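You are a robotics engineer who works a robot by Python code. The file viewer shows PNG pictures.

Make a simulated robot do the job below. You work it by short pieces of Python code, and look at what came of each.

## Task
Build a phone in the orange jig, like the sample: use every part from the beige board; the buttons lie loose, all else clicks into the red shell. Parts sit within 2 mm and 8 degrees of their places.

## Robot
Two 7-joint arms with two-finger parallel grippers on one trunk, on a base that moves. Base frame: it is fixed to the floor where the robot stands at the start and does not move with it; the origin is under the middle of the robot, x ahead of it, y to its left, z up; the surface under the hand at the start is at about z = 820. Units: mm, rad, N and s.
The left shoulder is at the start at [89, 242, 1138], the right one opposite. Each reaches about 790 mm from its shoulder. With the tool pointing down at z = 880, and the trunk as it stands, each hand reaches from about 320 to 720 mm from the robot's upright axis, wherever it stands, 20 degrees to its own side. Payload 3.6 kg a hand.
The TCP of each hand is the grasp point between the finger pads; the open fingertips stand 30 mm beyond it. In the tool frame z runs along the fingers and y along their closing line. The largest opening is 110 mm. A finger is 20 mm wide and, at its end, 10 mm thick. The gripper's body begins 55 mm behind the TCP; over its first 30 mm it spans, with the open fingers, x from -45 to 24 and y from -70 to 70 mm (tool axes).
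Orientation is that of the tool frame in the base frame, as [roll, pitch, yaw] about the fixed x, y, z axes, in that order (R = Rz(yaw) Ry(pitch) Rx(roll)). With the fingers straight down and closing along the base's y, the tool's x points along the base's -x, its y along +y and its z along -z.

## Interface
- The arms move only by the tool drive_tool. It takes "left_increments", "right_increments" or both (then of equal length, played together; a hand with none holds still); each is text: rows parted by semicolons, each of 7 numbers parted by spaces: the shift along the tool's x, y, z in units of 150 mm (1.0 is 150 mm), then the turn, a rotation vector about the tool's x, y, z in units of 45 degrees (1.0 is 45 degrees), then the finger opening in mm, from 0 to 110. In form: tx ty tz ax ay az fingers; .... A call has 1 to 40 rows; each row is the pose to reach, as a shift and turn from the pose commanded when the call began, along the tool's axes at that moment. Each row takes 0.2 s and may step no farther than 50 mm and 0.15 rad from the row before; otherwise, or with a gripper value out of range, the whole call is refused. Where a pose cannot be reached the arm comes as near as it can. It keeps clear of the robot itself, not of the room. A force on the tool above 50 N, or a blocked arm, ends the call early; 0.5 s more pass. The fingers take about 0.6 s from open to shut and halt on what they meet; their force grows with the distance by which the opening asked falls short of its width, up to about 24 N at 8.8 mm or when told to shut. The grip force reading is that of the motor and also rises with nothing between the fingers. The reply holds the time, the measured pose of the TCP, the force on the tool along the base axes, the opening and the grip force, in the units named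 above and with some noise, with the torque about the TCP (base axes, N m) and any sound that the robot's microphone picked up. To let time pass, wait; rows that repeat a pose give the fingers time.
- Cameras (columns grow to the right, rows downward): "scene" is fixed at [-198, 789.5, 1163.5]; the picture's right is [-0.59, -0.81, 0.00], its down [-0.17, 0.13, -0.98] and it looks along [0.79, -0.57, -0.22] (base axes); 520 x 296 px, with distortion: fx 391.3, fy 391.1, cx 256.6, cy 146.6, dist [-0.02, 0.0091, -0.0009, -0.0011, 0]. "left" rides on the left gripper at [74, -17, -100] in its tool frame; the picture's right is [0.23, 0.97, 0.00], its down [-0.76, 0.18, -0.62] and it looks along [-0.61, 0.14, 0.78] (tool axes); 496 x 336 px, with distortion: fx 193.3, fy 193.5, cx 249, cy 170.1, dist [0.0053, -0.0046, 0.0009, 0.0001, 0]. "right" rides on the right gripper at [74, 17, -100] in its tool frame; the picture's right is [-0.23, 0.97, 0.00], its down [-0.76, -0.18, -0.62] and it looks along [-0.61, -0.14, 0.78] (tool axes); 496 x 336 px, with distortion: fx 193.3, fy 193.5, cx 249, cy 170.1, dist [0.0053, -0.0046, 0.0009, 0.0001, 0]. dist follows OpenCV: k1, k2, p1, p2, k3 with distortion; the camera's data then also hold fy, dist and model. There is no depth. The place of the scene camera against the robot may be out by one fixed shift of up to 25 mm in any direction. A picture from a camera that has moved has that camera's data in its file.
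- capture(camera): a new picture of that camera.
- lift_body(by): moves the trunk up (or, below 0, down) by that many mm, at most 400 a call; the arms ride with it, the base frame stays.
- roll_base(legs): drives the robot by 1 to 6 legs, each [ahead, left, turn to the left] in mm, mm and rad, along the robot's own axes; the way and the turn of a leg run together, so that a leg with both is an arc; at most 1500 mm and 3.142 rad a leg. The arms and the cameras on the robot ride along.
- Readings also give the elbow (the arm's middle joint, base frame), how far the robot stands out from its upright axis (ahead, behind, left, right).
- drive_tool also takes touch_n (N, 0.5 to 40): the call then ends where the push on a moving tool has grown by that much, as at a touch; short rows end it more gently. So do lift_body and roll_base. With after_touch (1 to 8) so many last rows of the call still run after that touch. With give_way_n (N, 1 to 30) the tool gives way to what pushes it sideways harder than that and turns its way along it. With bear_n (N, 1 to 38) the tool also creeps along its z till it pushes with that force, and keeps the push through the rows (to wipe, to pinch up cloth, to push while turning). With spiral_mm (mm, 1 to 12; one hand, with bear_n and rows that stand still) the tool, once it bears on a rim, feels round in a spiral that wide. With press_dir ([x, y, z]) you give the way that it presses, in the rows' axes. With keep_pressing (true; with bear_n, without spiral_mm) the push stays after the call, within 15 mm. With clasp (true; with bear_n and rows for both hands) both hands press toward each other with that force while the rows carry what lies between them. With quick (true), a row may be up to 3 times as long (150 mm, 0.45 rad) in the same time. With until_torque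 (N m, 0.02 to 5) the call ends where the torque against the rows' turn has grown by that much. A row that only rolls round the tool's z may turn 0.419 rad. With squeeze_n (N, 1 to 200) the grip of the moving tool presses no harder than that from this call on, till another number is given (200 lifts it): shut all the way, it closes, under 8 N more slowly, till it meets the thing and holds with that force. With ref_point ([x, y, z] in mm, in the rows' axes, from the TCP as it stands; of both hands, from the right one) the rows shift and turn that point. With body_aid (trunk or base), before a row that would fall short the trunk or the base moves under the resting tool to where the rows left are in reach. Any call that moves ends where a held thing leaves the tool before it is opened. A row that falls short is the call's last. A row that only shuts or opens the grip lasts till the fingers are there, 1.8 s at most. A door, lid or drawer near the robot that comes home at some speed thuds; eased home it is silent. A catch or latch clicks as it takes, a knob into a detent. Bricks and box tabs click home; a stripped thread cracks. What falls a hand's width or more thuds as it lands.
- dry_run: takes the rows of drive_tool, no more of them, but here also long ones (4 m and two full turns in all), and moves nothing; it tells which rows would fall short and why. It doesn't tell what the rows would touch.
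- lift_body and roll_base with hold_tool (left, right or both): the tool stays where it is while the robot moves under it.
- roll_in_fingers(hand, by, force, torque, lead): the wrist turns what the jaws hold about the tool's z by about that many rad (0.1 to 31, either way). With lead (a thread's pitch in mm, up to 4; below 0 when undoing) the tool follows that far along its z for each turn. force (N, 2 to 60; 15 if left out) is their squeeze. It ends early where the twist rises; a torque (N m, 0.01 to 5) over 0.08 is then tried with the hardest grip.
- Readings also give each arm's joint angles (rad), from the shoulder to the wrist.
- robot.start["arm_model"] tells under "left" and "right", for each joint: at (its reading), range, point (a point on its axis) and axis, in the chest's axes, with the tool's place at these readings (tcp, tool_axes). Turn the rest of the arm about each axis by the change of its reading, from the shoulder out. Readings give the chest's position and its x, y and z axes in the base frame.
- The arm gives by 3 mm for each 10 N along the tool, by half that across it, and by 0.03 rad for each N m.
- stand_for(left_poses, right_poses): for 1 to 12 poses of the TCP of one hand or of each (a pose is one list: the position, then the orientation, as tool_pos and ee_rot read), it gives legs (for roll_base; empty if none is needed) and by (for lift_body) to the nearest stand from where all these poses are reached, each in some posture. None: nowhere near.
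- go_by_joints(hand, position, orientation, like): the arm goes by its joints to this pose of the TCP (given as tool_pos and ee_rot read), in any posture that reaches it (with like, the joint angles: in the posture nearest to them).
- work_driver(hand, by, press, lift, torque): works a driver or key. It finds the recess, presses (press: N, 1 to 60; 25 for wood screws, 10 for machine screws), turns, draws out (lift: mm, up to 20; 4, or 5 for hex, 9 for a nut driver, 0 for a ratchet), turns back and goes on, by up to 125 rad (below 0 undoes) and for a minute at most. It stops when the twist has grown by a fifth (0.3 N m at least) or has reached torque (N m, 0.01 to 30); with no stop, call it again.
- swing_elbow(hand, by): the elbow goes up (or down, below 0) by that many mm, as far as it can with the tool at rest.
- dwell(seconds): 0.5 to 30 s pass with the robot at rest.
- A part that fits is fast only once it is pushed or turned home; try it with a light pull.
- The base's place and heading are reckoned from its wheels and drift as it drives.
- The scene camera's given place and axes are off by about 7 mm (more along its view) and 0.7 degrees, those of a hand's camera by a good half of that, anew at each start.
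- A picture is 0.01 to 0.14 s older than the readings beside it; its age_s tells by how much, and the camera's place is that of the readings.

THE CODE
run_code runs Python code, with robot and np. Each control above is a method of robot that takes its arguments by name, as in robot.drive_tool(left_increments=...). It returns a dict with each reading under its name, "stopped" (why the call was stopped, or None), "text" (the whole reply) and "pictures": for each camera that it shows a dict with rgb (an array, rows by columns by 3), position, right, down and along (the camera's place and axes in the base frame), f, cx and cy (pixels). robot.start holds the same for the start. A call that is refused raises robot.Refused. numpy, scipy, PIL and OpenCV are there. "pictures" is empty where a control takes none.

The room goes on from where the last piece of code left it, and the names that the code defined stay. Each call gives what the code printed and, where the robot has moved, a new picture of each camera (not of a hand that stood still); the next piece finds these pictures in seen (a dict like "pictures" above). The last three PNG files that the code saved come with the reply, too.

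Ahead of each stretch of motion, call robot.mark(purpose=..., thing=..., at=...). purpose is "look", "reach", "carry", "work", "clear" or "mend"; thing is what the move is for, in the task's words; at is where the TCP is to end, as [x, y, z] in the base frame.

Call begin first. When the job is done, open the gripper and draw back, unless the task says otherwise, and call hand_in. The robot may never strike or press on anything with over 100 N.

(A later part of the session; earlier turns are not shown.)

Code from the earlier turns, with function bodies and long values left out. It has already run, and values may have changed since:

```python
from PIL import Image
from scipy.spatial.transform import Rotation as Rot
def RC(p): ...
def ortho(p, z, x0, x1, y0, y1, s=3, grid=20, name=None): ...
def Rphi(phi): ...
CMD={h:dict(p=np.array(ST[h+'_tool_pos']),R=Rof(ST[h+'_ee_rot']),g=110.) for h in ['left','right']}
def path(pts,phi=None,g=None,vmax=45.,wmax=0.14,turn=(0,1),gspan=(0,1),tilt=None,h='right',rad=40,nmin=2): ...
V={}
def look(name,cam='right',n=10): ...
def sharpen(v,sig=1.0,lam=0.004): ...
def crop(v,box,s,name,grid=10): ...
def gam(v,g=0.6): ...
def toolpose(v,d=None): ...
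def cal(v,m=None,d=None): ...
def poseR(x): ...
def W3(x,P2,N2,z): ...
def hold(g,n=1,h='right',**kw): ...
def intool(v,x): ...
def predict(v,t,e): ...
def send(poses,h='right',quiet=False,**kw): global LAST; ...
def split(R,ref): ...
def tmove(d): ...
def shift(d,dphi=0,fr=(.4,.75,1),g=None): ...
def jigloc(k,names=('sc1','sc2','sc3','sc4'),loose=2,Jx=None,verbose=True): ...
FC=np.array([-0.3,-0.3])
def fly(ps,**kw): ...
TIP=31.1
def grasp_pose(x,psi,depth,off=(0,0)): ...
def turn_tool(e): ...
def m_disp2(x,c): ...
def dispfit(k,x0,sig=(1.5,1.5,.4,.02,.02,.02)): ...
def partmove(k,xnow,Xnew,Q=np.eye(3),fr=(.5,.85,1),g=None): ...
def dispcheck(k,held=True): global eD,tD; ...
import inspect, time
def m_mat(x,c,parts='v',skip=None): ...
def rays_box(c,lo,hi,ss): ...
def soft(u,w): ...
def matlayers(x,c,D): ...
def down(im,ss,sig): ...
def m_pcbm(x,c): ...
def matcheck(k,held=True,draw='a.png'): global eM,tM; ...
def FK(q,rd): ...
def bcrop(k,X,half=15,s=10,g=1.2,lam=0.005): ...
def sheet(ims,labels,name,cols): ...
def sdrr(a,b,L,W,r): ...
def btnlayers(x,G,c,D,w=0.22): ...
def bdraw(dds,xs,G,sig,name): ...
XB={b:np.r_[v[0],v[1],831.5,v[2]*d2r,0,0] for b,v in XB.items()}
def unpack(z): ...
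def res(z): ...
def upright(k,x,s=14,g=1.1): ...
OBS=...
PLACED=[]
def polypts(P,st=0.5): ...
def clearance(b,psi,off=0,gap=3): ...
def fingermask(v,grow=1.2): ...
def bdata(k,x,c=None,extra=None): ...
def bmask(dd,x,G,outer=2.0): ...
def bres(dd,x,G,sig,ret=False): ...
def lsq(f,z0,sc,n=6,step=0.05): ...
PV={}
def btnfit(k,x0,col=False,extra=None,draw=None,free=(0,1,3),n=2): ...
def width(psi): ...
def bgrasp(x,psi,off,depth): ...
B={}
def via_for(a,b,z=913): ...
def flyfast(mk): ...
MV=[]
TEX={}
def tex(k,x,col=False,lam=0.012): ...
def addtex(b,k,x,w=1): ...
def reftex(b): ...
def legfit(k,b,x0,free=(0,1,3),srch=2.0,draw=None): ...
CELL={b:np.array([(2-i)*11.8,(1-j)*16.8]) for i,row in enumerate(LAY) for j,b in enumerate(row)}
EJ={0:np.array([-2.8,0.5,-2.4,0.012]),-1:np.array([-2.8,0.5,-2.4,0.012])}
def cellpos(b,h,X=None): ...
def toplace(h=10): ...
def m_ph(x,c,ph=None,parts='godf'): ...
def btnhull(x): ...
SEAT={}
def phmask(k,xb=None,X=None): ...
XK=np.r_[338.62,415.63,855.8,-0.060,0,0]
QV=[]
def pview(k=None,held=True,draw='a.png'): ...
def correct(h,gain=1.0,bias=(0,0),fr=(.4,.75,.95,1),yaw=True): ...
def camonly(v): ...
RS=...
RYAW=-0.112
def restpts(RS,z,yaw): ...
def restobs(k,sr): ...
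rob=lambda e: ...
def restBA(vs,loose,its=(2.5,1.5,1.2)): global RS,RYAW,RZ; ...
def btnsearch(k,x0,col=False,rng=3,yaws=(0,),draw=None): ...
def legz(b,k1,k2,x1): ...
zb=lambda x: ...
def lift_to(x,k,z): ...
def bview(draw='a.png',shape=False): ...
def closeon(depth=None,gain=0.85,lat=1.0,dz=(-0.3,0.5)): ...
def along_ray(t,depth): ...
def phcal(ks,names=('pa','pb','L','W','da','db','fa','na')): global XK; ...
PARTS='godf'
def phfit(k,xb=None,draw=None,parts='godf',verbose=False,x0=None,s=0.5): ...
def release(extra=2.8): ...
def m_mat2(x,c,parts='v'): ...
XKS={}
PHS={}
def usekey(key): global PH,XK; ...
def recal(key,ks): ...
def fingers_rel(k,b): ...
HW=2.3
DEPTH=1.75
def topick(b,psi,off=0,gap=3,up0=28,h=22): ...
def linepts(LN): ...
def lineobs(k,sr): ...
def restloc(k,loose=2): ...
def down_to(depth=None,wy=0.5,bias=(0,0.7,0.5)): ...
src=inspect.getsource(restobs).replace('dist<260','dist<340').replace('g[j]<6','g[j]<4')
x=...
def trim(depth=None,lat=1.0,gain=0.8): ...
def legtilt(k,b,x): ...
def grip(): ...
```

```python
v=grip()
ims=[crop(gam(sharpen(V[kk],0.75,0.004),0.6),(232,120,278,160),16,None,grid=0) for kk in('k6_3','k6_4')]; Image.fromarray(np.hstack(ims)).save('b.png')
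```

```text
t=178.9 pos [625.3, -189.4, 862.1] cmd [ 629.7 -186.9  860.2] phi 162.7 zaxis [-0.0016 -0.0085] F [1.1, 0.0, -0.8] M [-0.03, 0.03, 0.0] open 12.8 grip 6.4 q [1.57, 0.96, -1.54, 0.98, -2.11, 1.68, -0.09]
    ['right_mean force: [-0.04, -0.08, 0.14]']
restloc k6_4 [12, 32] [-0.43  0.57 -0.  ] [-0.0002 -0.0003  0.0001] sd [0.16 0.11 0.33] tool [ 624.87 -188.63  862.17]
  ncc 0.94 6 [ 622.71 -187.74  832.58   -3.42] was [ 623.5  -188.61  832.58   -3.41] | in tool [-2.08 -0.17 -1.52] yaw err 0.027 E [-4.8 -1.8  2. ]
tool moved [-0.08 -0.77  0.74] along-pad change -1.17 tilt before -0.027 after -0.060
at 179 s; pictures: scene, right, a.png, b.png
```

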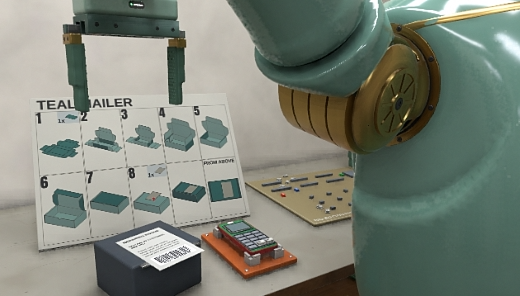

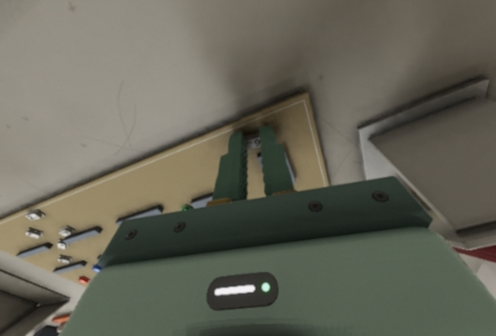

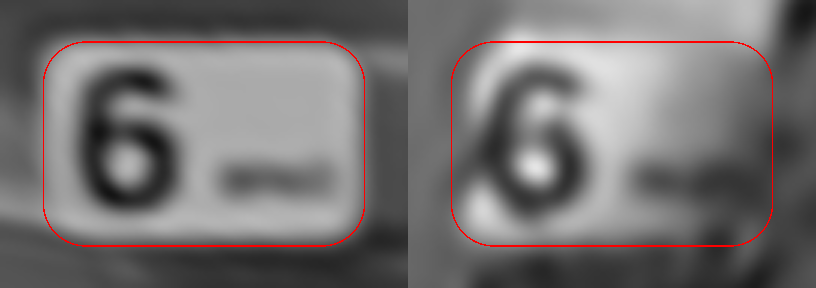

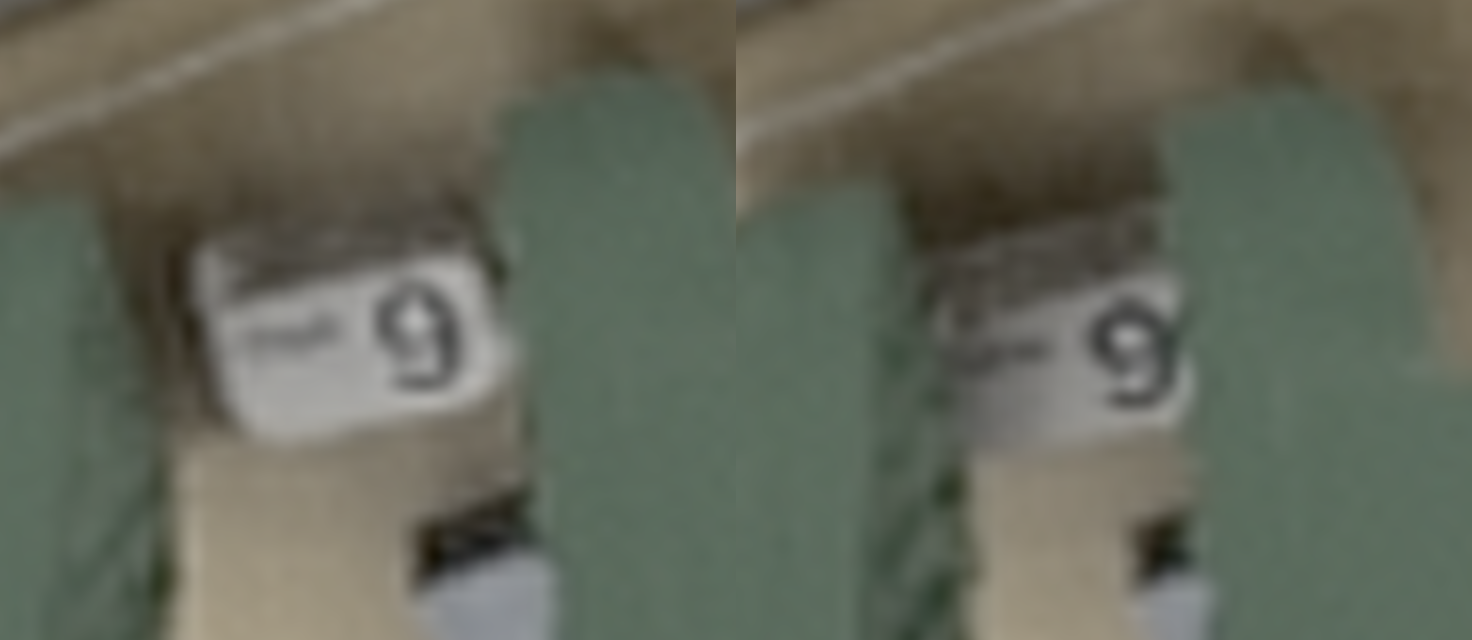

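```python
def setdepth(depth=None):
    if depth is None: depth=TIP-(B['t'][2]+B['t0'][2])/2
    B['t']=along_ray(B['t'],depth); B['depth']=depth; print('depth %.2f'%depth,'in tool',(B['t']-np.r_[FC,TIP]).round(2))
def toplace(h=8):
    b=B['b']; key=int(round(B['psi']/(np.pi/2))); B['key']=key; usekey(key); E=EJ[key]; B['hold']=B['k']; B['th']=B['t'].copy(); B['eh']=B['e'].copy()
    B['eh'][0]=-B['psi']+0.5*((B['eh'][0]+B['psi']+np.pi)%(2*np.pi)-np.pi); B['eh'][1:]=0
    ph=XK[3]+B['psi']; pt=cellpos(b,h)-Rphi(ph)@B['t']-E[:3]; p=CMD['right']['p']
    robot.mark(purpose='carry',thing='button '+b,at=(pt+E[:3]-[0,0,h]).round(1).tolist())
    pts=[p+[0,0,38]]+via_for(p,pt,z=915)+[pt+[0,0,20],pt]
    r=flyfast(lambda w:path(pts,phi=ph-E[3],turn=(0.08,0.9),wmax=w,rad=45))
    return pview()
def pview(k=None,held=True,draw='a.png'):
    b=B['b']
    if k is None:
        B['n']+=1; k='q%s_%d'%(b,B['n']); v=look(k,n=30); jigloc(k,['sc1','sc2'] if B['key']==0 else ['sc1','sc3'],verbose=False)
    v=V[k]; B['k']=k
    x0=predict(v,B['th'],B['eh']) if held else np.r_[cellpos(b,-HW),XK[3],0,0]
    x=legfit(k,b,x0,srch=1.0,draw='s.png'); ncc=legfit.ncc; t,e=intool(v,x); th=legtilt(k,b,x)[1]
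    if held:
        slip=t-B['th']; x=x0.copy()
        if abs(slip[0])>0.15: x[:3]+=toolpose(v)[1][:,0]*slip[0]
        x[:3]-=toolpose(v)[1][:,1]*(B['th'][1]-FC[1])*0.7
    X=phfit(k,x,draw,PARTS); o=poseR(X).T@(x[:3]-cellpos(b,0,X)); dy=(x[3]-X[3]+np.pi)%(2*np.pi)-np.pi
    B.update(xb=x,X=X,o=o,dy=dy,tilt=th); QV.append((k,B['key'],x.copy(),list(PLACED)))
    c=CMD['right']; p,R=toolpose(v); E=np.r_[p-c['p']-(X[:3]-XK[:3]),split(R,c['phi'])[0]-c['phi']]; B['E']=E; MV.append((b,k,c['p'].copy(),E,o.copy(),v['rd']['right_joint angles']))
    print(k,'offset',o.round(2),'yaw %.3f tilt %.2f'%(dy,th),'| ncc %.2f'%ncc,('slip '+str(slip[:2].round(2))) if held else '','| mat',(X[:4]-XK[:4]).round(2),'E',E.round(2),'F',v['rd']['right_force'])
    return v
def correct(h,gain=1.0,bias=(0,0,0),fr=(.4,.75,.95,1),yaw=True,quiet=True):
    o=B['o']; d=poseR(B['X'])@np.r_[-(o[:2]*gain),h-o[2]]+bias; dy=-B['dy'] if yaw and abs(B['dy'])>0.02 else 0
    Q=Rot.from_euler('z',dy).as_matrix(); CMD['right']['phi_t']=CMD['right']['phi']+dy; print('  move',d.round(2),'turn %.3f'%dy)
    r=send(partmove(B['k'],B['xb'],B['xb'][:3]+d,Q,fr=fr),quiet=quiet)
    if r['stopped']: print(r['stopped'])
    return pview()
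def first_down(h=1.3):
    return correct(h,bias=0.7*(B['E'][:3]-EJ[B['key']][:3]),fr=(.4,.75,.95,1,1))
setdepth(2.1)
EJ[0][:3]=[-1.1,-0.5,-1.8]
v=toplace()
```

```text
depth 2.10 in tool [-1.75 -0.11 -2.1 ]
t=185.1 pos [335.1, 399.9, 897.0] cmd [337.1 399.7 900.7] phi -3.8 zaxis [-0.0023 -0.0044] F [-0.1, -0.3, -0.1] M [-0.03, 0.01, 0.03] open 12.8 grip 5.9 q [1.81, -0.14, -1.78, 1.71, -2.04, 1.62, -1.61]
q6_5 offset [-0.22  0.57  5.56] yaw 0.016 tilt -0.04 | ncc 0.94 slip [-0.    0.05] | mat [0.36 0.   0.1  0.  ] E [-1.21  0.16 -4.24  0.01] F [-0.1, -0.3, -0.1]
at 185 s; pictures: scene, right, s.png, a.png
```

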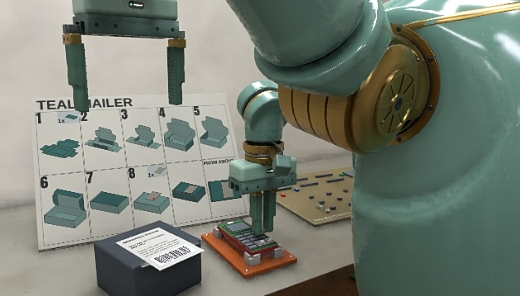

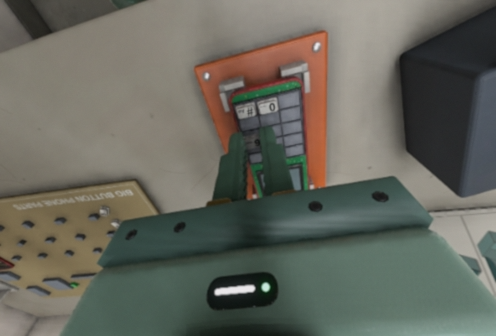

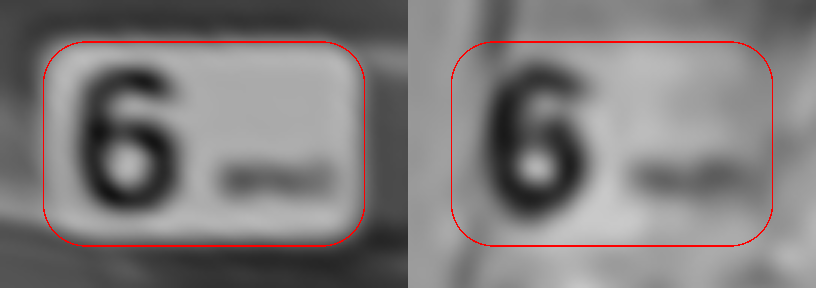

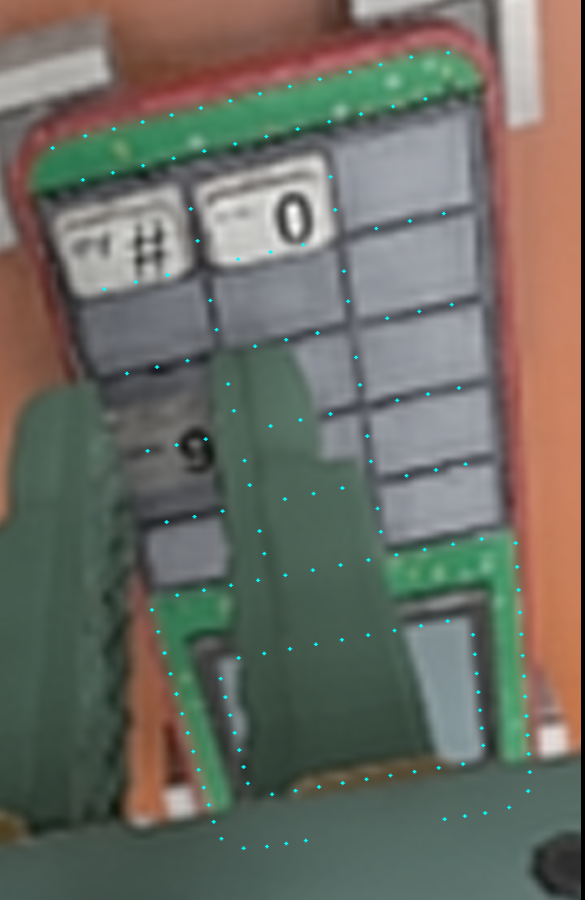

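```python
def first_down(h=1.3):
    b=0.6*(B['E'][:3]-EJ[B['key']][:3]); b[2]=0
    return correct(h,bias=b,fr=(.4,.75,.95,1))
v=first_down()
```

```text
move [ 0.11 -0.19 -4.26] turn 0.000
q6_6 offset [-0.62  1.44  3.02] yaw 0.015 tilt -0.04 | ncc 0.94 slip [0.   0.05] | mat [ 0.37 -0.03  0.2   0.  ] E [-1.68  1.24 -2.51  0.01] F [0.0, 0.6, 0.3]
at 186 s; pictures: scene, s.png, a.png
```

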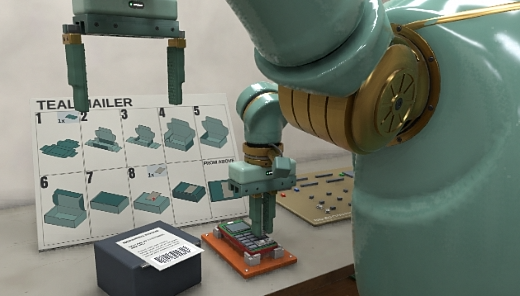

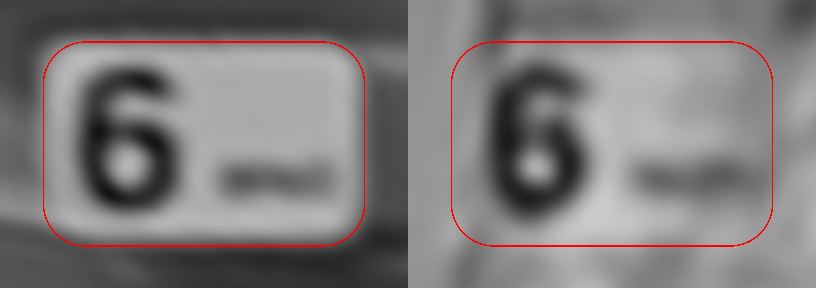

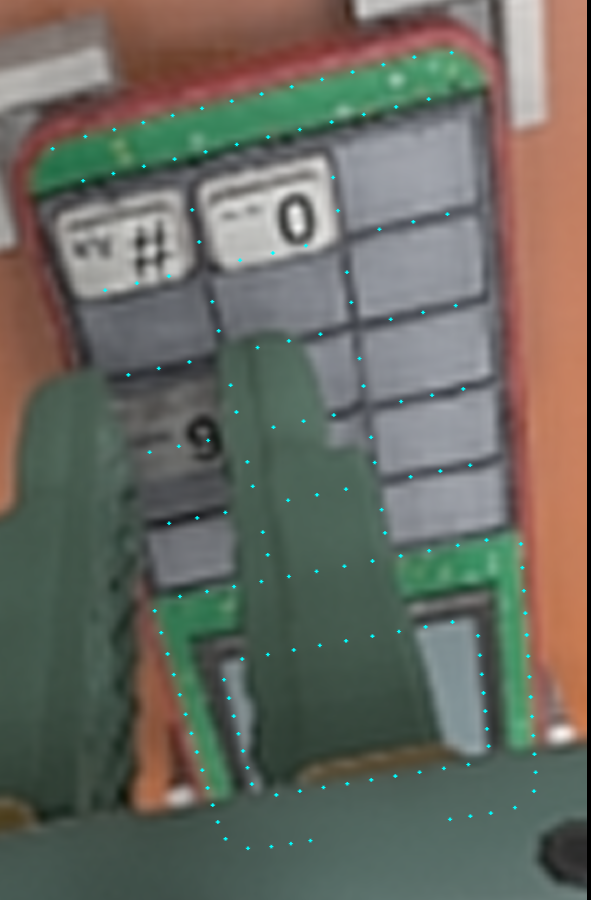

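```python
def under(b,key):
    """placed keys that the fingertips stand over"""
    out=[]
    for o in PLACED:
        d=np.abs(CELL[o]-CELL[b])
        if (key==0 and d[0]<13 and d[1]<18) or (key!=0 and d[0]<13 and d[1]<18): out.append(o)
    return out
def aligned(tp=0.3,tc=0.4):
    o=B['o']; pad,cl=(o[0],o[1]) if B['key']==0 else (o[1],o[0]); return abs(pad)<=tp and abs(cl)<=tc and o[2]<1.6
def settle(n=3,h=0.8):
    for i in range(n):
        if aligned(): break
        correct(h,fr=(.7,1) if np.abs(B['o']-[0,0,h]).max()>1.2 else (1,))
    print('aligned' if aligned() else 'not yet')
settle()
```

```text
move [ 0.54 -1.47 -2.22] turn 0.000
q6_7 offset [-0.45 -0.96  1.15] yaw 0.016 tilt -0.05 | ncc 0.93 slip [-0.    0.06] | mat [ 0.36 -0.11  0.21 -0.  ] E [-2.24  0.31 -2.16  0.01] F [0.9, 0.0, 0.3]
  move [ 0.51  0.93 -0.35] turn 0.000
q6_8 offset [-0.01 -0.78  1.53] yaw 0.016 tilt -0.04 | ncc 0.93 slip [-0.    0.06] | mat [ 0.37 -0.03  0.18  0.  ] E [-2.24 -0.45 -1.43  0.01] F [-0.6, -0.2, -0.2]
  move [ 0.06  0.78 -0.73] turn 0.000
q6_9 offset [1.06 0.38 1.14] yaw 0.017 tilt -0.04 | ncc 0.93 slip [-0.01  0.07] | mat [ 0.34 -0.04  0.1  -0.  ] E [-1.17 -0.12 -1.09  0.01] F [0.1, 0.2, -0.2]
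not yet
at 188 s; pictures: scene, s.png, a.png
```

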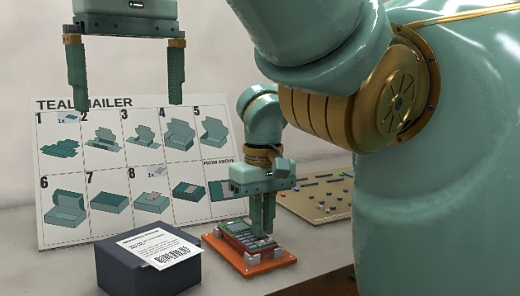

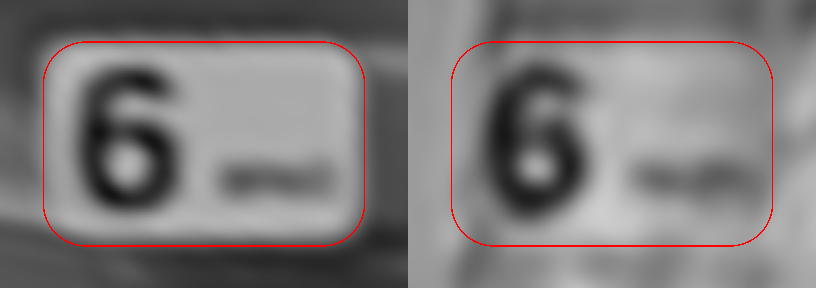

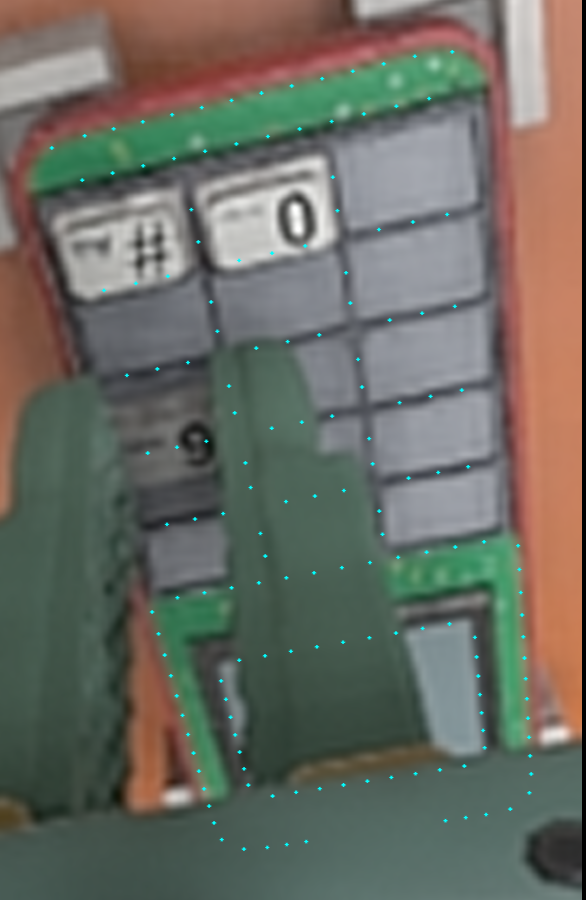

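```python
ES={0:[m[3][:3] for m in MV[1:] if m[1] not in('q1','q0_4','q6_5')],-1:[np.array(e) for e in[(-1.7,-0.8,-2.0),(-2.44,-0.86,-1.88),(-1.28,-0.06,-2.25),(-1.3,-0.38,-2.17),(-0.95,-0.13,-1.67)]]}
print(np.mean(ES[0],0),np.std(ES[0],0))
RHO=0.45
def Ebar():
    key=B['key']; loc=B.get('Es',[]); g=np.mean(ES[key][-25:],0); return (g*4+np.sum(loc,0))/(4+len(loc)) if loc else g
def aligned(tp=0.35,tc=0.45):
    o=B['o']; pad,cl=(o[0],o[1]) if B['key']==0 else (o[1],o[0]); return abs(pad)<=tp and abs(cl)<=tc and o[2]<1.7
def step(h=0.9,rho=RHO,rows=None):
    bias=(1-rho)*(B['E'][:3]-Ebar()); d=np.r_[-B['o'][:2],h-B['o'][2]]+bias
    if abs(d[2])<0.5 and B['o'][2]>0.2: bias[2]-=d[2]
    correct(h,bias=bias,fr=rows or ((.7,1) if np.abs(d).max()>1.2 else (1,)))
    B.setdefault('Es',[]).append(B['E'][:3]); ES[B['key']].append(B['E'][:3])
def settle(n=4,h=0.9):
    for i in range(n):
        if aligned(): break
        step(h)
    print('aligned' if aligned() else 'not yet'); return aligned()
B['Es']=[m[3][:3] for m in MV[-4:]]
settle()
```

```text
[-1.27723272 -0.03685897 -1.84476505] [0.54213948 0.61791567 0.44226682]
  move [-0.87 -0.44  0.  ] turn 0.000
q6_10 offset [-0.09  0.34  0.71] yaw 0.015 tilt -0.04 | ncc 0.93 slip [0.   0.07] | mat [ 0.33 -0.12  0.2   0.  ] E [-1.42  0.31 -1.52  0.01] F [1.2, 0.6, 0.3]
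aligned
at 188 s; pictures: scene, s.png, a.png
```

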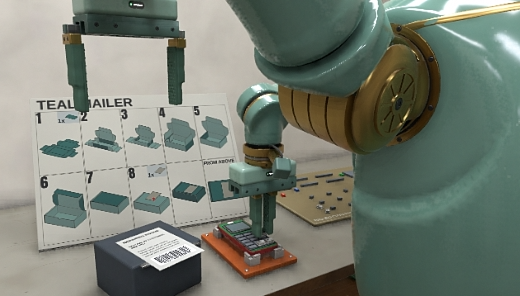

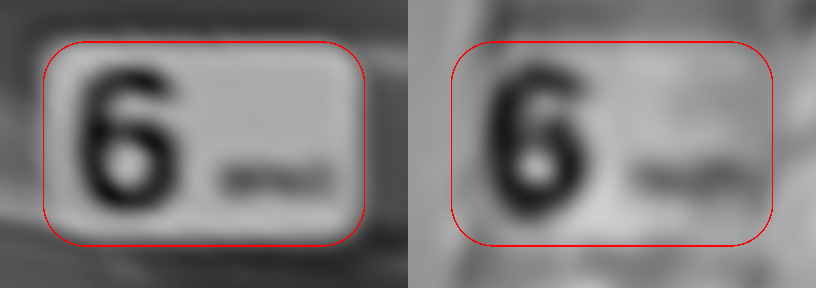

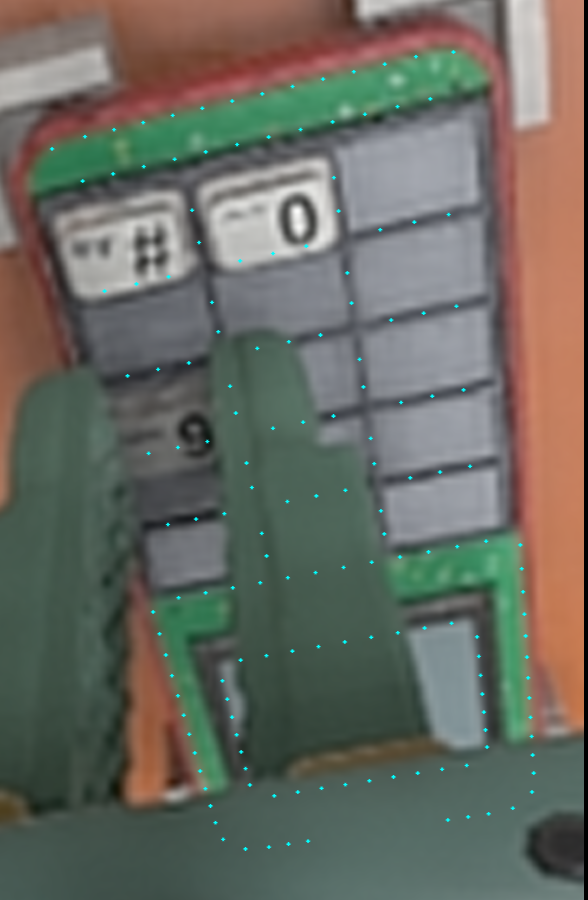

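```python
def release(extra=3.5):
    b=B['b']; c=CMD['right']; robot.mark(purpose='clear',thing='button '+b,at=c['p'].round(1).tolist()); o0=B['o'].copy()
    r=hold(width(B['psi'])+extra,n=1); 
    v=pview(held=False,draw=None); SEAT[b]=(B['o'].copy(),B['dy'],B['tilt'],o0); print('change',(B['o']-o0).round(2))
    crop(gam(sharpen(v,0.75,0.005),0.7),(205,100,305,180),9,'b.png',grid=0); return v
v=release()
for b in '#0':
    for k in('q6_5','q6_6','q6_8'):
        X=phfit(k,None); x=legfit(k,b,np.r_[cellpos(b,-HW,X),X[3],0,0],srch=1.0); print(b,k,(poseR(X).T@(x[:3]-cellpos(b,0,X))).round(2),round(x[3]-X[3],3),legtilt(k,b,x)[1].round(2),round(legfit.ncc,2))
```

```text
t=189.0 pos [332.5, 398.8, 891.4] cmd [337.5 399.3 893.1] phi -3.8 zaxis [-0.0033 -0.0044] F [-0.2, -0.1, 0.2] M [-0.02, -0.02, 0.02] open 16.6 grip 0.1 q [1.78, -0.14, -1.78, 1.71, -2.06, 1.63, -1.61]
    ['right_mean force: [0.09, -0.14, 0.31]']
q6_11 offset [ 0.07 -0.14 -2.46] yaw 0.003 tilt -0.01 | ncc 0.92  | mat [ 0.29 -0.01  0.16  0.  ] E [-1.69 -0.04 -1.51  0.01] F [-0.2, -0.1, 0.2]
change [ 0.16 -0.47 -3.17]
# q6_5 [ 0.06 -0.14 -2.3 ] -0.0 0.06 0.94
# q6_6 [ 0.03 -0.08 -2.3 ] -0.007 0.0 0.93
# q6_8 [ 0.06 -0.05 -2.3 ] 0.002 0.02 0.95
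0 q6_5 [ 0.2   0.27 -2.3 ] -0.075 0.12 0.94
0 q6_6 [ 0.08  0.31 -2.3 ] -0.089 0.15 0.93
0 q6_8 [ 0.19  0.36 -2.3 ] -0.073 0.03 0.92
at 189 s; pictures: scene, right, s.png, b.png
```

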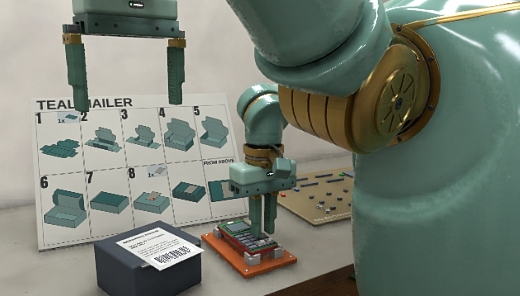

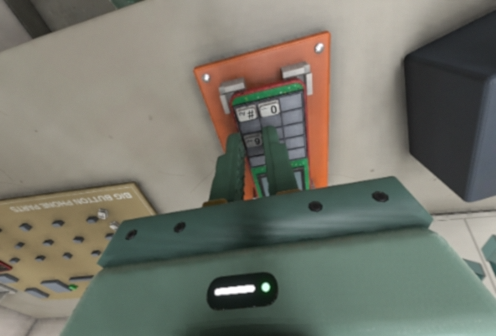

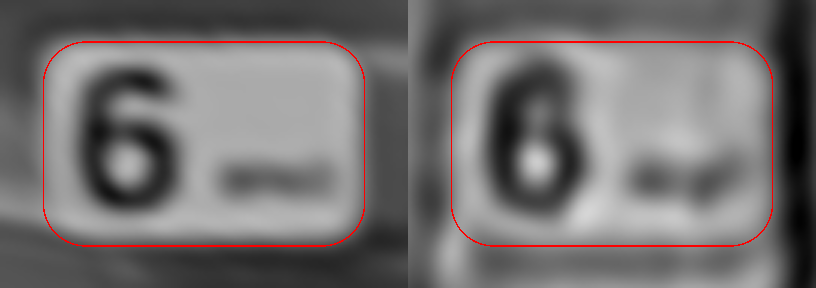

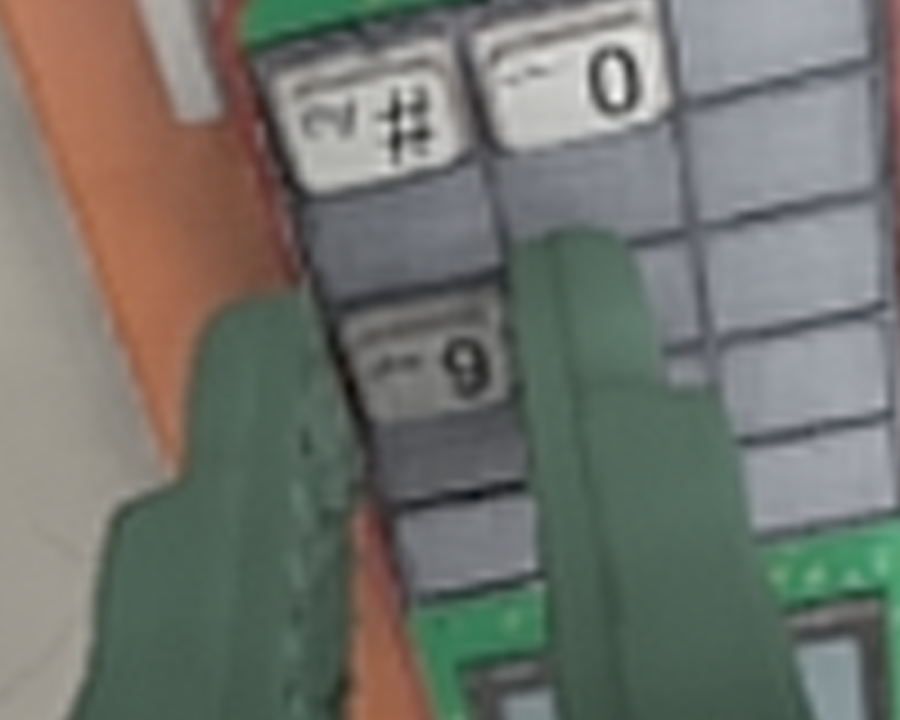

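```python
PLACED.append('6')
ims=[];lab=[]
for b,ks in(('CALL',['k0_1','k0_2','k0_3','k6_1']),('END',['a1','p1','m1','k6_2'])):
    for k in ks:
        try:
            x=btnsearch(k,XB[b],True,rng=1.8,yaws=(-.1,0,.1)); print(b,k,x.round(2),btnfit.rms); PV[b,k]=x
        except Exception as e: print(b,k,e); x=XB[b]
        c=sharpen(cal(k),0.75,0.003); R=poseR(x); q=dict(c); q['position']=R.T@(c['position']-x[:3]); q['right'],q['down'],q['along']=RC(c)@R
        im=ortho(q,0,-7,7,-10,10,18,0); g=im.min(2).astype(float); g=np.clip((g-g.min())/(g.max()-g.min())*255,0,255).astype(np.uint8)
        ims.append(np.vstack([im,np.dstack([g]*3)])); lab.append(b+' '+k)
sheet(ims,lab,'a.png',4)
```

```text
CALL k0_1 [583.9  -83.42 832.53  -1.4    0.     0.  ] 1.5277490333830523
CALL k0_2 [583.9  -83.57 832.53  -1.36   0.     0.  ] 1.3973835084639947
CALL k0_3 [583.88 -83.72 832.53  -1.34   0.     0.  ] 1.3787007074869553
CALL k6_1 [584.49 -84.36 832.53  -1.41   0.     0.  ] 1.7424288323118866
END a1 [542.25 178.08 832.46  -1.89   0.     0.  ] 1.0379225359970556
END p1 [542.17 177.51 832.46  -1.9    0.     0.  ] 1.1590175656304516
END m1 [542.65 176.43 832.46  -2.06   0.     0.  ] 1.5851208815762197
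END k6_2 [541.97 177.2  832.46  -1.81   0.     0.  ] 0.54715546757846
at 189 s; pictures: a.png
```

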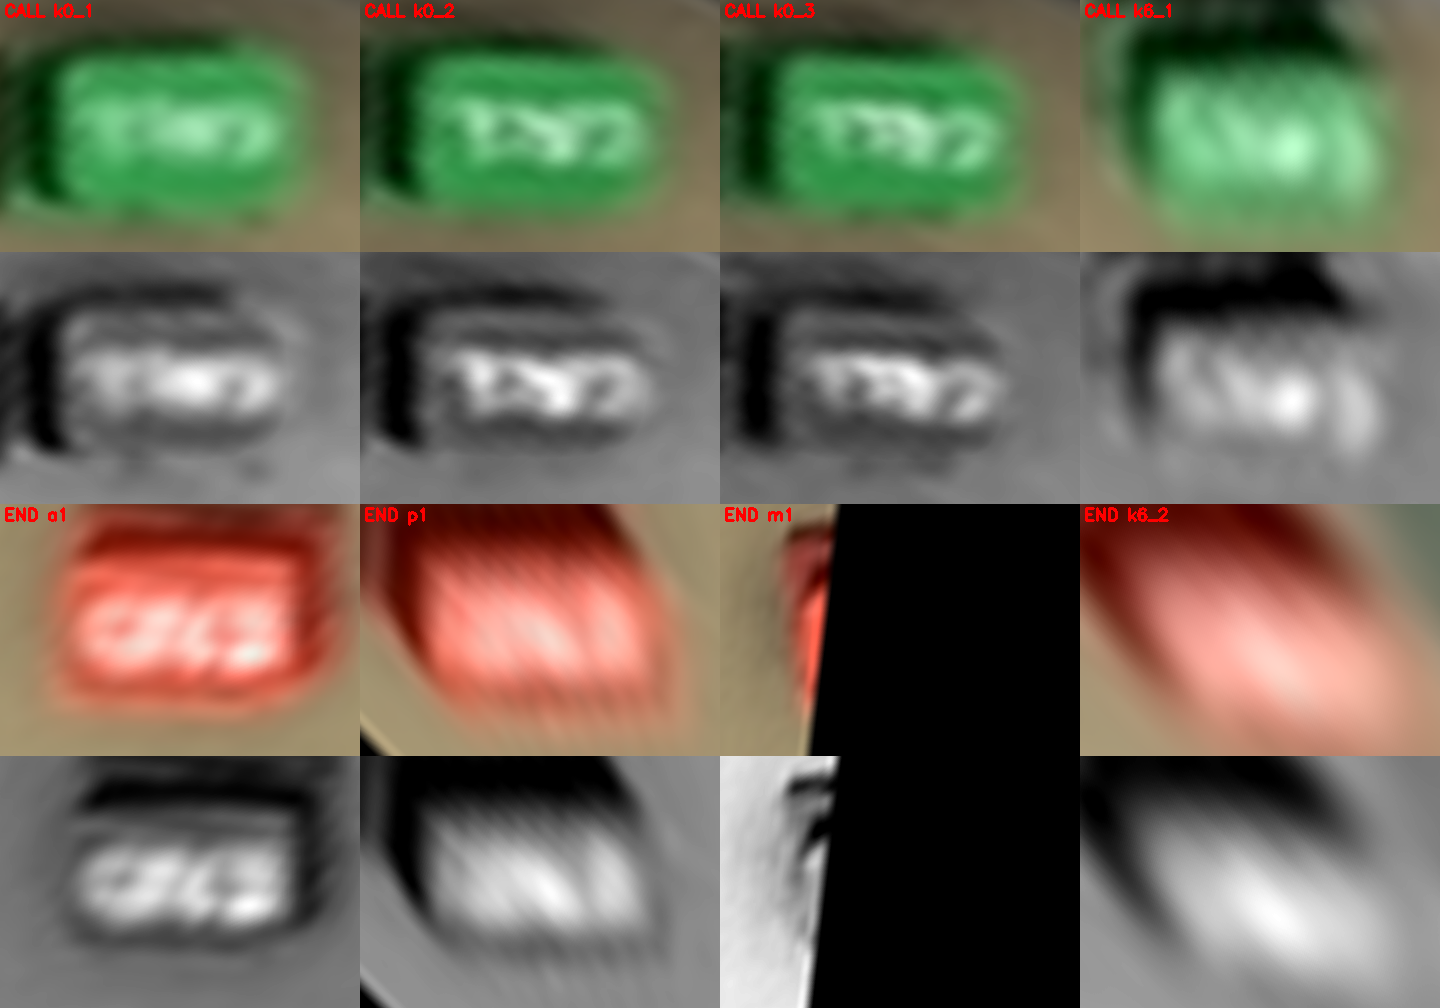

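```python
for b,ks in(('CALL',['k0_1','k0_2','k0_3']),('END',['a1'])):
    L=[]
    for k in ks:
        x=PV[b,k].copy(); x[3]+=np.pi; PV[b,k]=x; addtex(b,k,x,w=1); L.append(x)
    XB[b]=np.mean(L,0)
print(XB['CALL'],XB['END'])
OBS=[W3(np.r_[cx,cy,0,RYAW,0,0],np.array([[L/2,W/2],[L/2,-W/2],[-L/2,-W/2],[-L/2,W/2]]),np.zeros((4,2)),0)[0][:,:2] for cx,cy,L,W in RS]+OBS[8:]
print([round(clearance('CALL',-np.pi,o),1) for o in(-5,-4,-3,-2,0)])
SCREWS={0:['sc1','sc2'],-1:['sc1','sc3'],-2:['sc3','sc4']}
exec(inspect.getsource(pview).replace("['sc1','sc2'] if B['key']==0 else ['sc1','sc3']","SCREWS[B['key']]"))
def aligned(tp=0.35,tc=0.45):
    o=B['o']; pad,cl=(o[0],o[1]) if B['key']!=-1 else (o[1],o[0]); return abs(pad)<=tp and abs(cl)<=tc and o[2]<1.7
XKS[-2]=(XKS[0]+XKS[-1])/2; PHS[-2]=dict(PHS[-1]); EJ[-2]=np.array([-1.5,-0.3,-1.8,0.0]); ES[-2]=[EJ[-2][:3]]
EB=np.array([-3.8,-1.0,0.8])
v=topick('CALL',-np.pi,off=-3.5)
```

```text
[583.88997149 -83.57138296 832.52513095   1.77662972   0.           0.        ] [542.24600484 178.08019788 832.46345      1.25071811   0.           0.        ]
[np.float64(-0.0), np.float64(-0.7), np.float64(-1.4), np.float64(-2.2), np.float64(-3.7)]
t=192.4 pos [579.5, -81.2, 884.2] cmd [587.2 -78.8 883.1] phi -78.5 zaxis [ 0.0004 -0.005 ] F [0.2, 0.0, 0.2] M [-0.02, -0.01, -0.01] open 18.9 grip 0.2 q [1.81, 1.03, -1.85, 1.5, -2.01, 1.6, -1.67]
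restloc kCALL_1 [28, 18] [ 0.19  0.05 -0.64] [-0.0003 -0.0024  0.0012] sd [0.09 0.09 0.08] tool [579.63 -80.77 883.45]
  ncc 0.76 CALL [584.2  -83.56 832.53   1.79] was [583.89 -83.57 832.53   1.78] | in tool [-3.06  4.1  19.85] yaw err 0.016 E [-7.6 -2.   0.4]
at 192 s; pictures: scene, right, a.png, b.png
```

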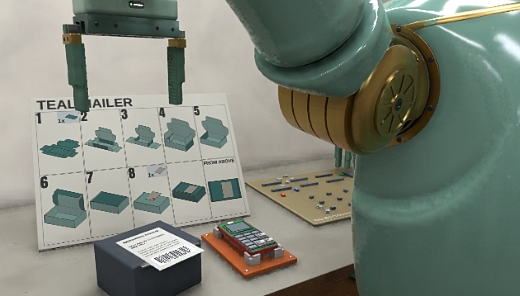

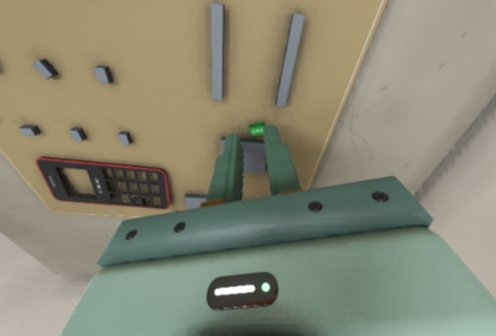

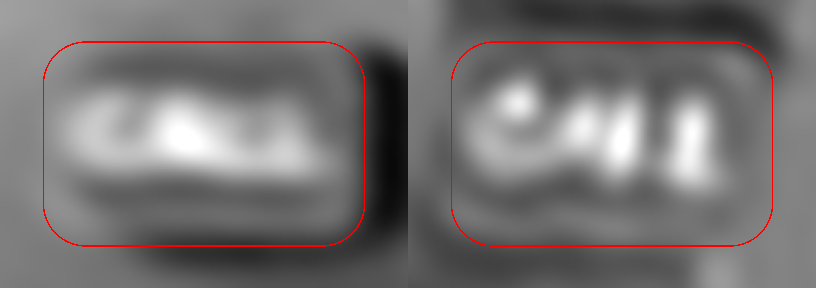

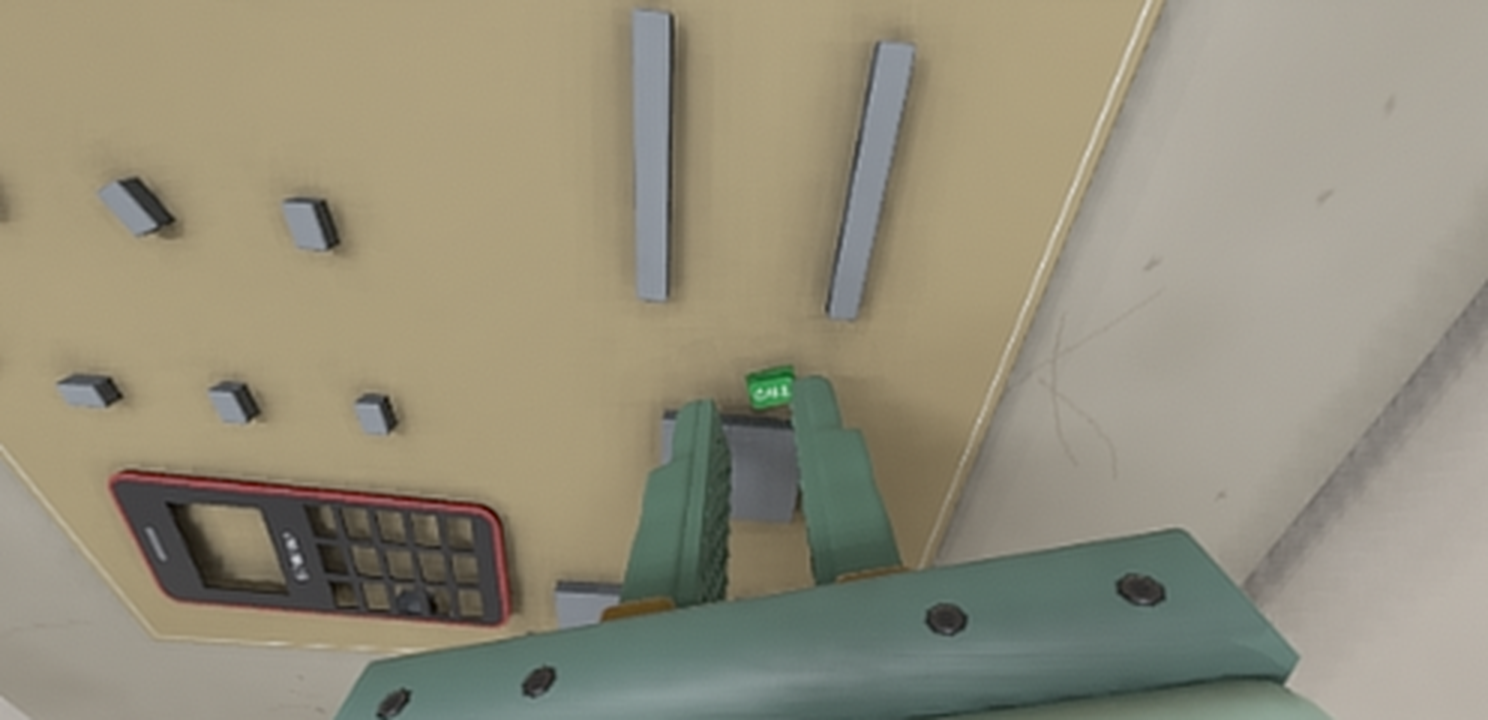

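```python
x=btnsearch('kCALL_1',B['x'],True,rng=0.6,draw='s.png'); print(x.round(2),btnfit.rms)
B['off']=-6.3
print([round(clearance('CALL',-np.pi,o,gap=2.3),1) for o in(-7,-6.3,-5.5)])
v=down_to(depth=-2.0,bias=(-0.7,0.3,0.3))
crop(gam(sharpen(v,0.75,0.005),0.7),(205,100,305,180),9,'b.png',grid=0)
```

```text
[583.79 -83.12 832.53   1.76   0.     0.  ] 0.8471740811374014
[np.float64(1.9), np.float64(1.5), np.float64(0.7)]
t=193.6 pos [586.7, -76.1, 865.6] cmd [590.  -74.8 865.5] phi -77.9 zaxis [ 0.0014 -0.0038] F [0.1, -0.1, 0.6] M [-0.01, -0.01, 0.04] open 18.9 grip 0.0 q [1.76, 1.0, -1.84, 1.46, -2.0, 1.55, -1.67]
restloc kCALL_2 [25, 17] [-0.21  0.93  0.47] [-0.0006 -0.001   0.0002] sd [0.07 0.11 0.11] tool [585.6  -76.06 865.63]
  ncc 0.72 CALL [583.81 -83.6  832.53   1.77] was [584.2  -83.56 832.53   1.78] | in tool [-6.52 -3.07  2.04] yaw err -0.016 E [-4.4 -1.3  0.1]
at 194 s; pictures: scene, right, s.png, a.png, b.png
```

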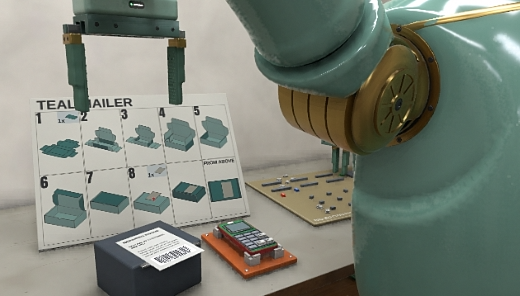

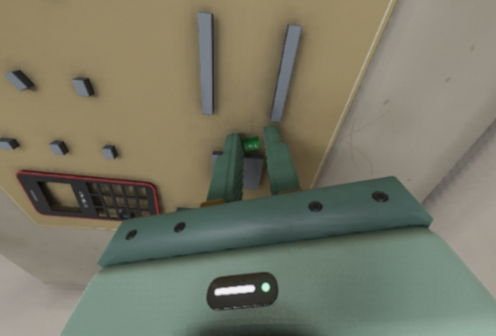

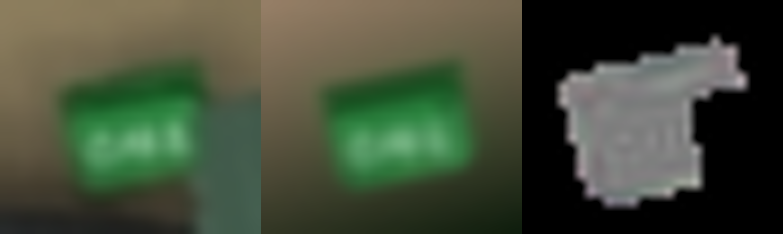

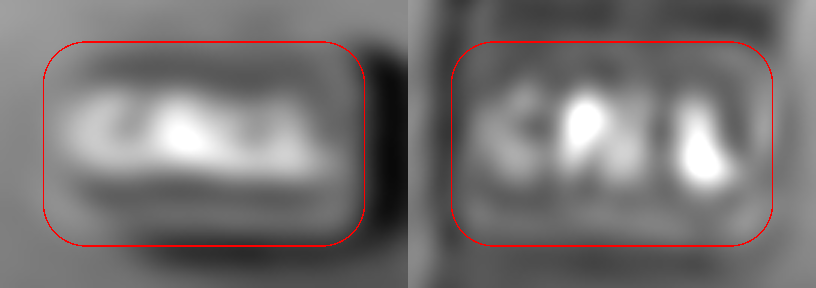

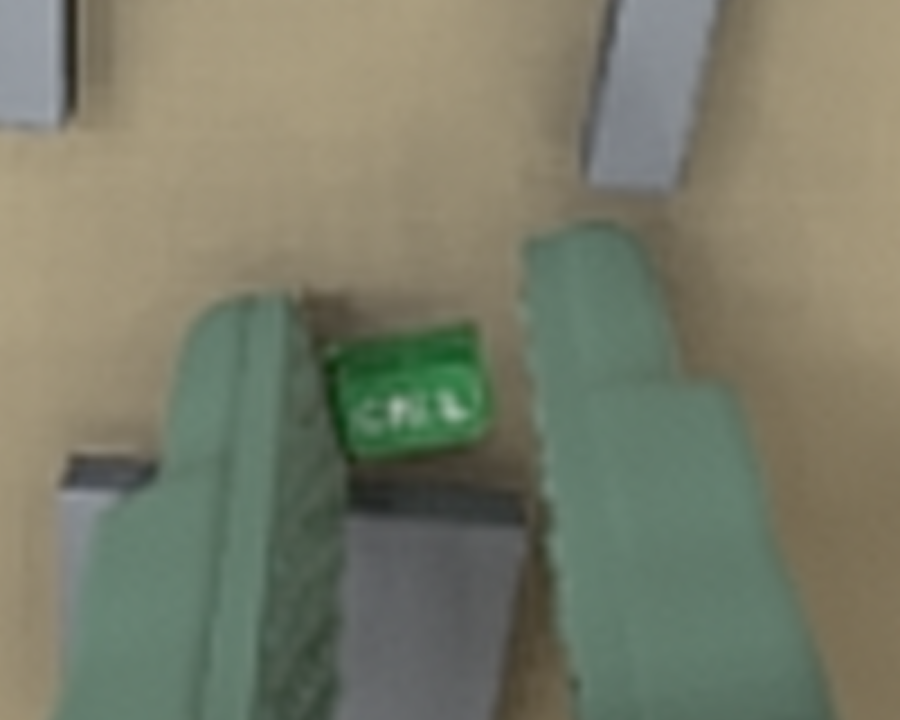

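```python
def shiftx(x,a,b=0): y=x.copy(); y[:3]+=poseR(x)@[a,b,0]; return y
xs_={k:legfit(k,'CALL',XB['CALL']) for k in('kCALL_1','kCALL_2')}
TEX['CALL']={}
for k in('k0_2','k0_3'): addtex('CALL',k,shiftx(PV['CALL',k],0.4),w=1)
for k,x in xs_.items(): addtex('CALL',k,shiftx(x,0.4),w=1.5)
B['x']=legfit('kCALL_2','CALL',shiftx(xs_['kCALL_2'],.4)); B['t']=intool(V['kCALL_2'],B['x'])[0]; XB['CALL']=B['x']; print(B['x'].round(2),B['t']-np.r_[FC,TIP])
t=B['t']-np.r_[FC,TIP]; c=CMD['right']; p1=tmove([t[0]+6.4,t[1],0.3]); p2=tmove([t[0]+6.4,t[1],t[2]+DEPTH-0.3])
r=send([(p1,c['R'],18.3),(p2,c['R'],18.3),(p2,c['R'],18.3)]); v=bview()
```

```text
[583.78 -83.19 832.53   1.77   0.     0.  ] [-6.11861685 -3.02077382  2.03386132]
t=194.3 pos [582.9, -77.1, 864.4] cmd [587.  -75.1 862.1] phi -78.0 zaxis [ 0.003  -0.0065] F [-0.4, 0.3, -0.8] M [0.0, -0.01, 0.0] open 18.9 grip 0.2 q [1.76, 1.0, -1.84, 1.48, -2.0, 1.54, -1.66]
restloc kCALL_3 [23, 17] [ 0.16  0.52 -0.94] [-0.0011 -0.0011 -0.0003] sd [0.07 0.1  0.1 ] tool [582.67 -76.96 863.38]
  ncc 0.80 CALL [583.61 -83.31 832.53   1.84] was [583.78 -83.19 832.53   1.77] | in tool [-5.87 -0.18 -0.2 ] yaw err 0.057 E [-4.3 -1.8  1.3]
at 194 s; pictures: scene, a.png
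```

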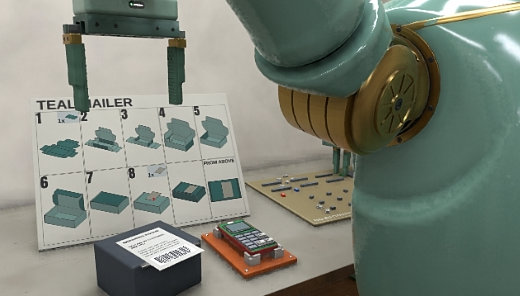

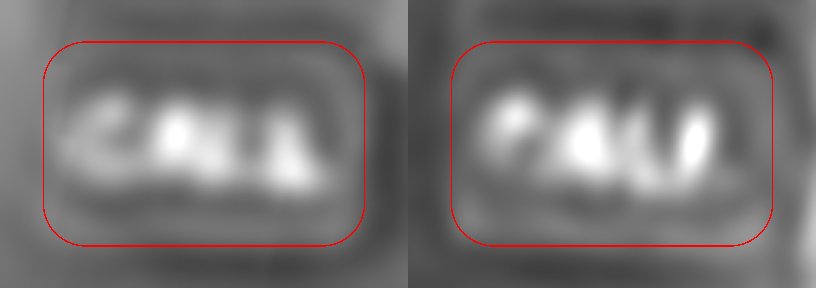

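```python
B['x'][3]=1.78
v=trim()
```

```text
trim [0.   0.   1.24]
restloc kCALL_4 [22, 16] [ 0.72  1.07 -0.12] [ 0.     -0.0016  0.0006] sd [0.07 0.11 0.11] tool [583.21 -76.76 861.56]
  ncc 0.75 CALL [584.02 -83.18 832.53   1.8 ] was [583.61 -83.31 832.53   1.78] | in tool [-5.96 -0.29 -2.03] yaw err 0.018 E [-3.8 -1.6  0.7]
at 195 s; pictures: scene, a.png
```

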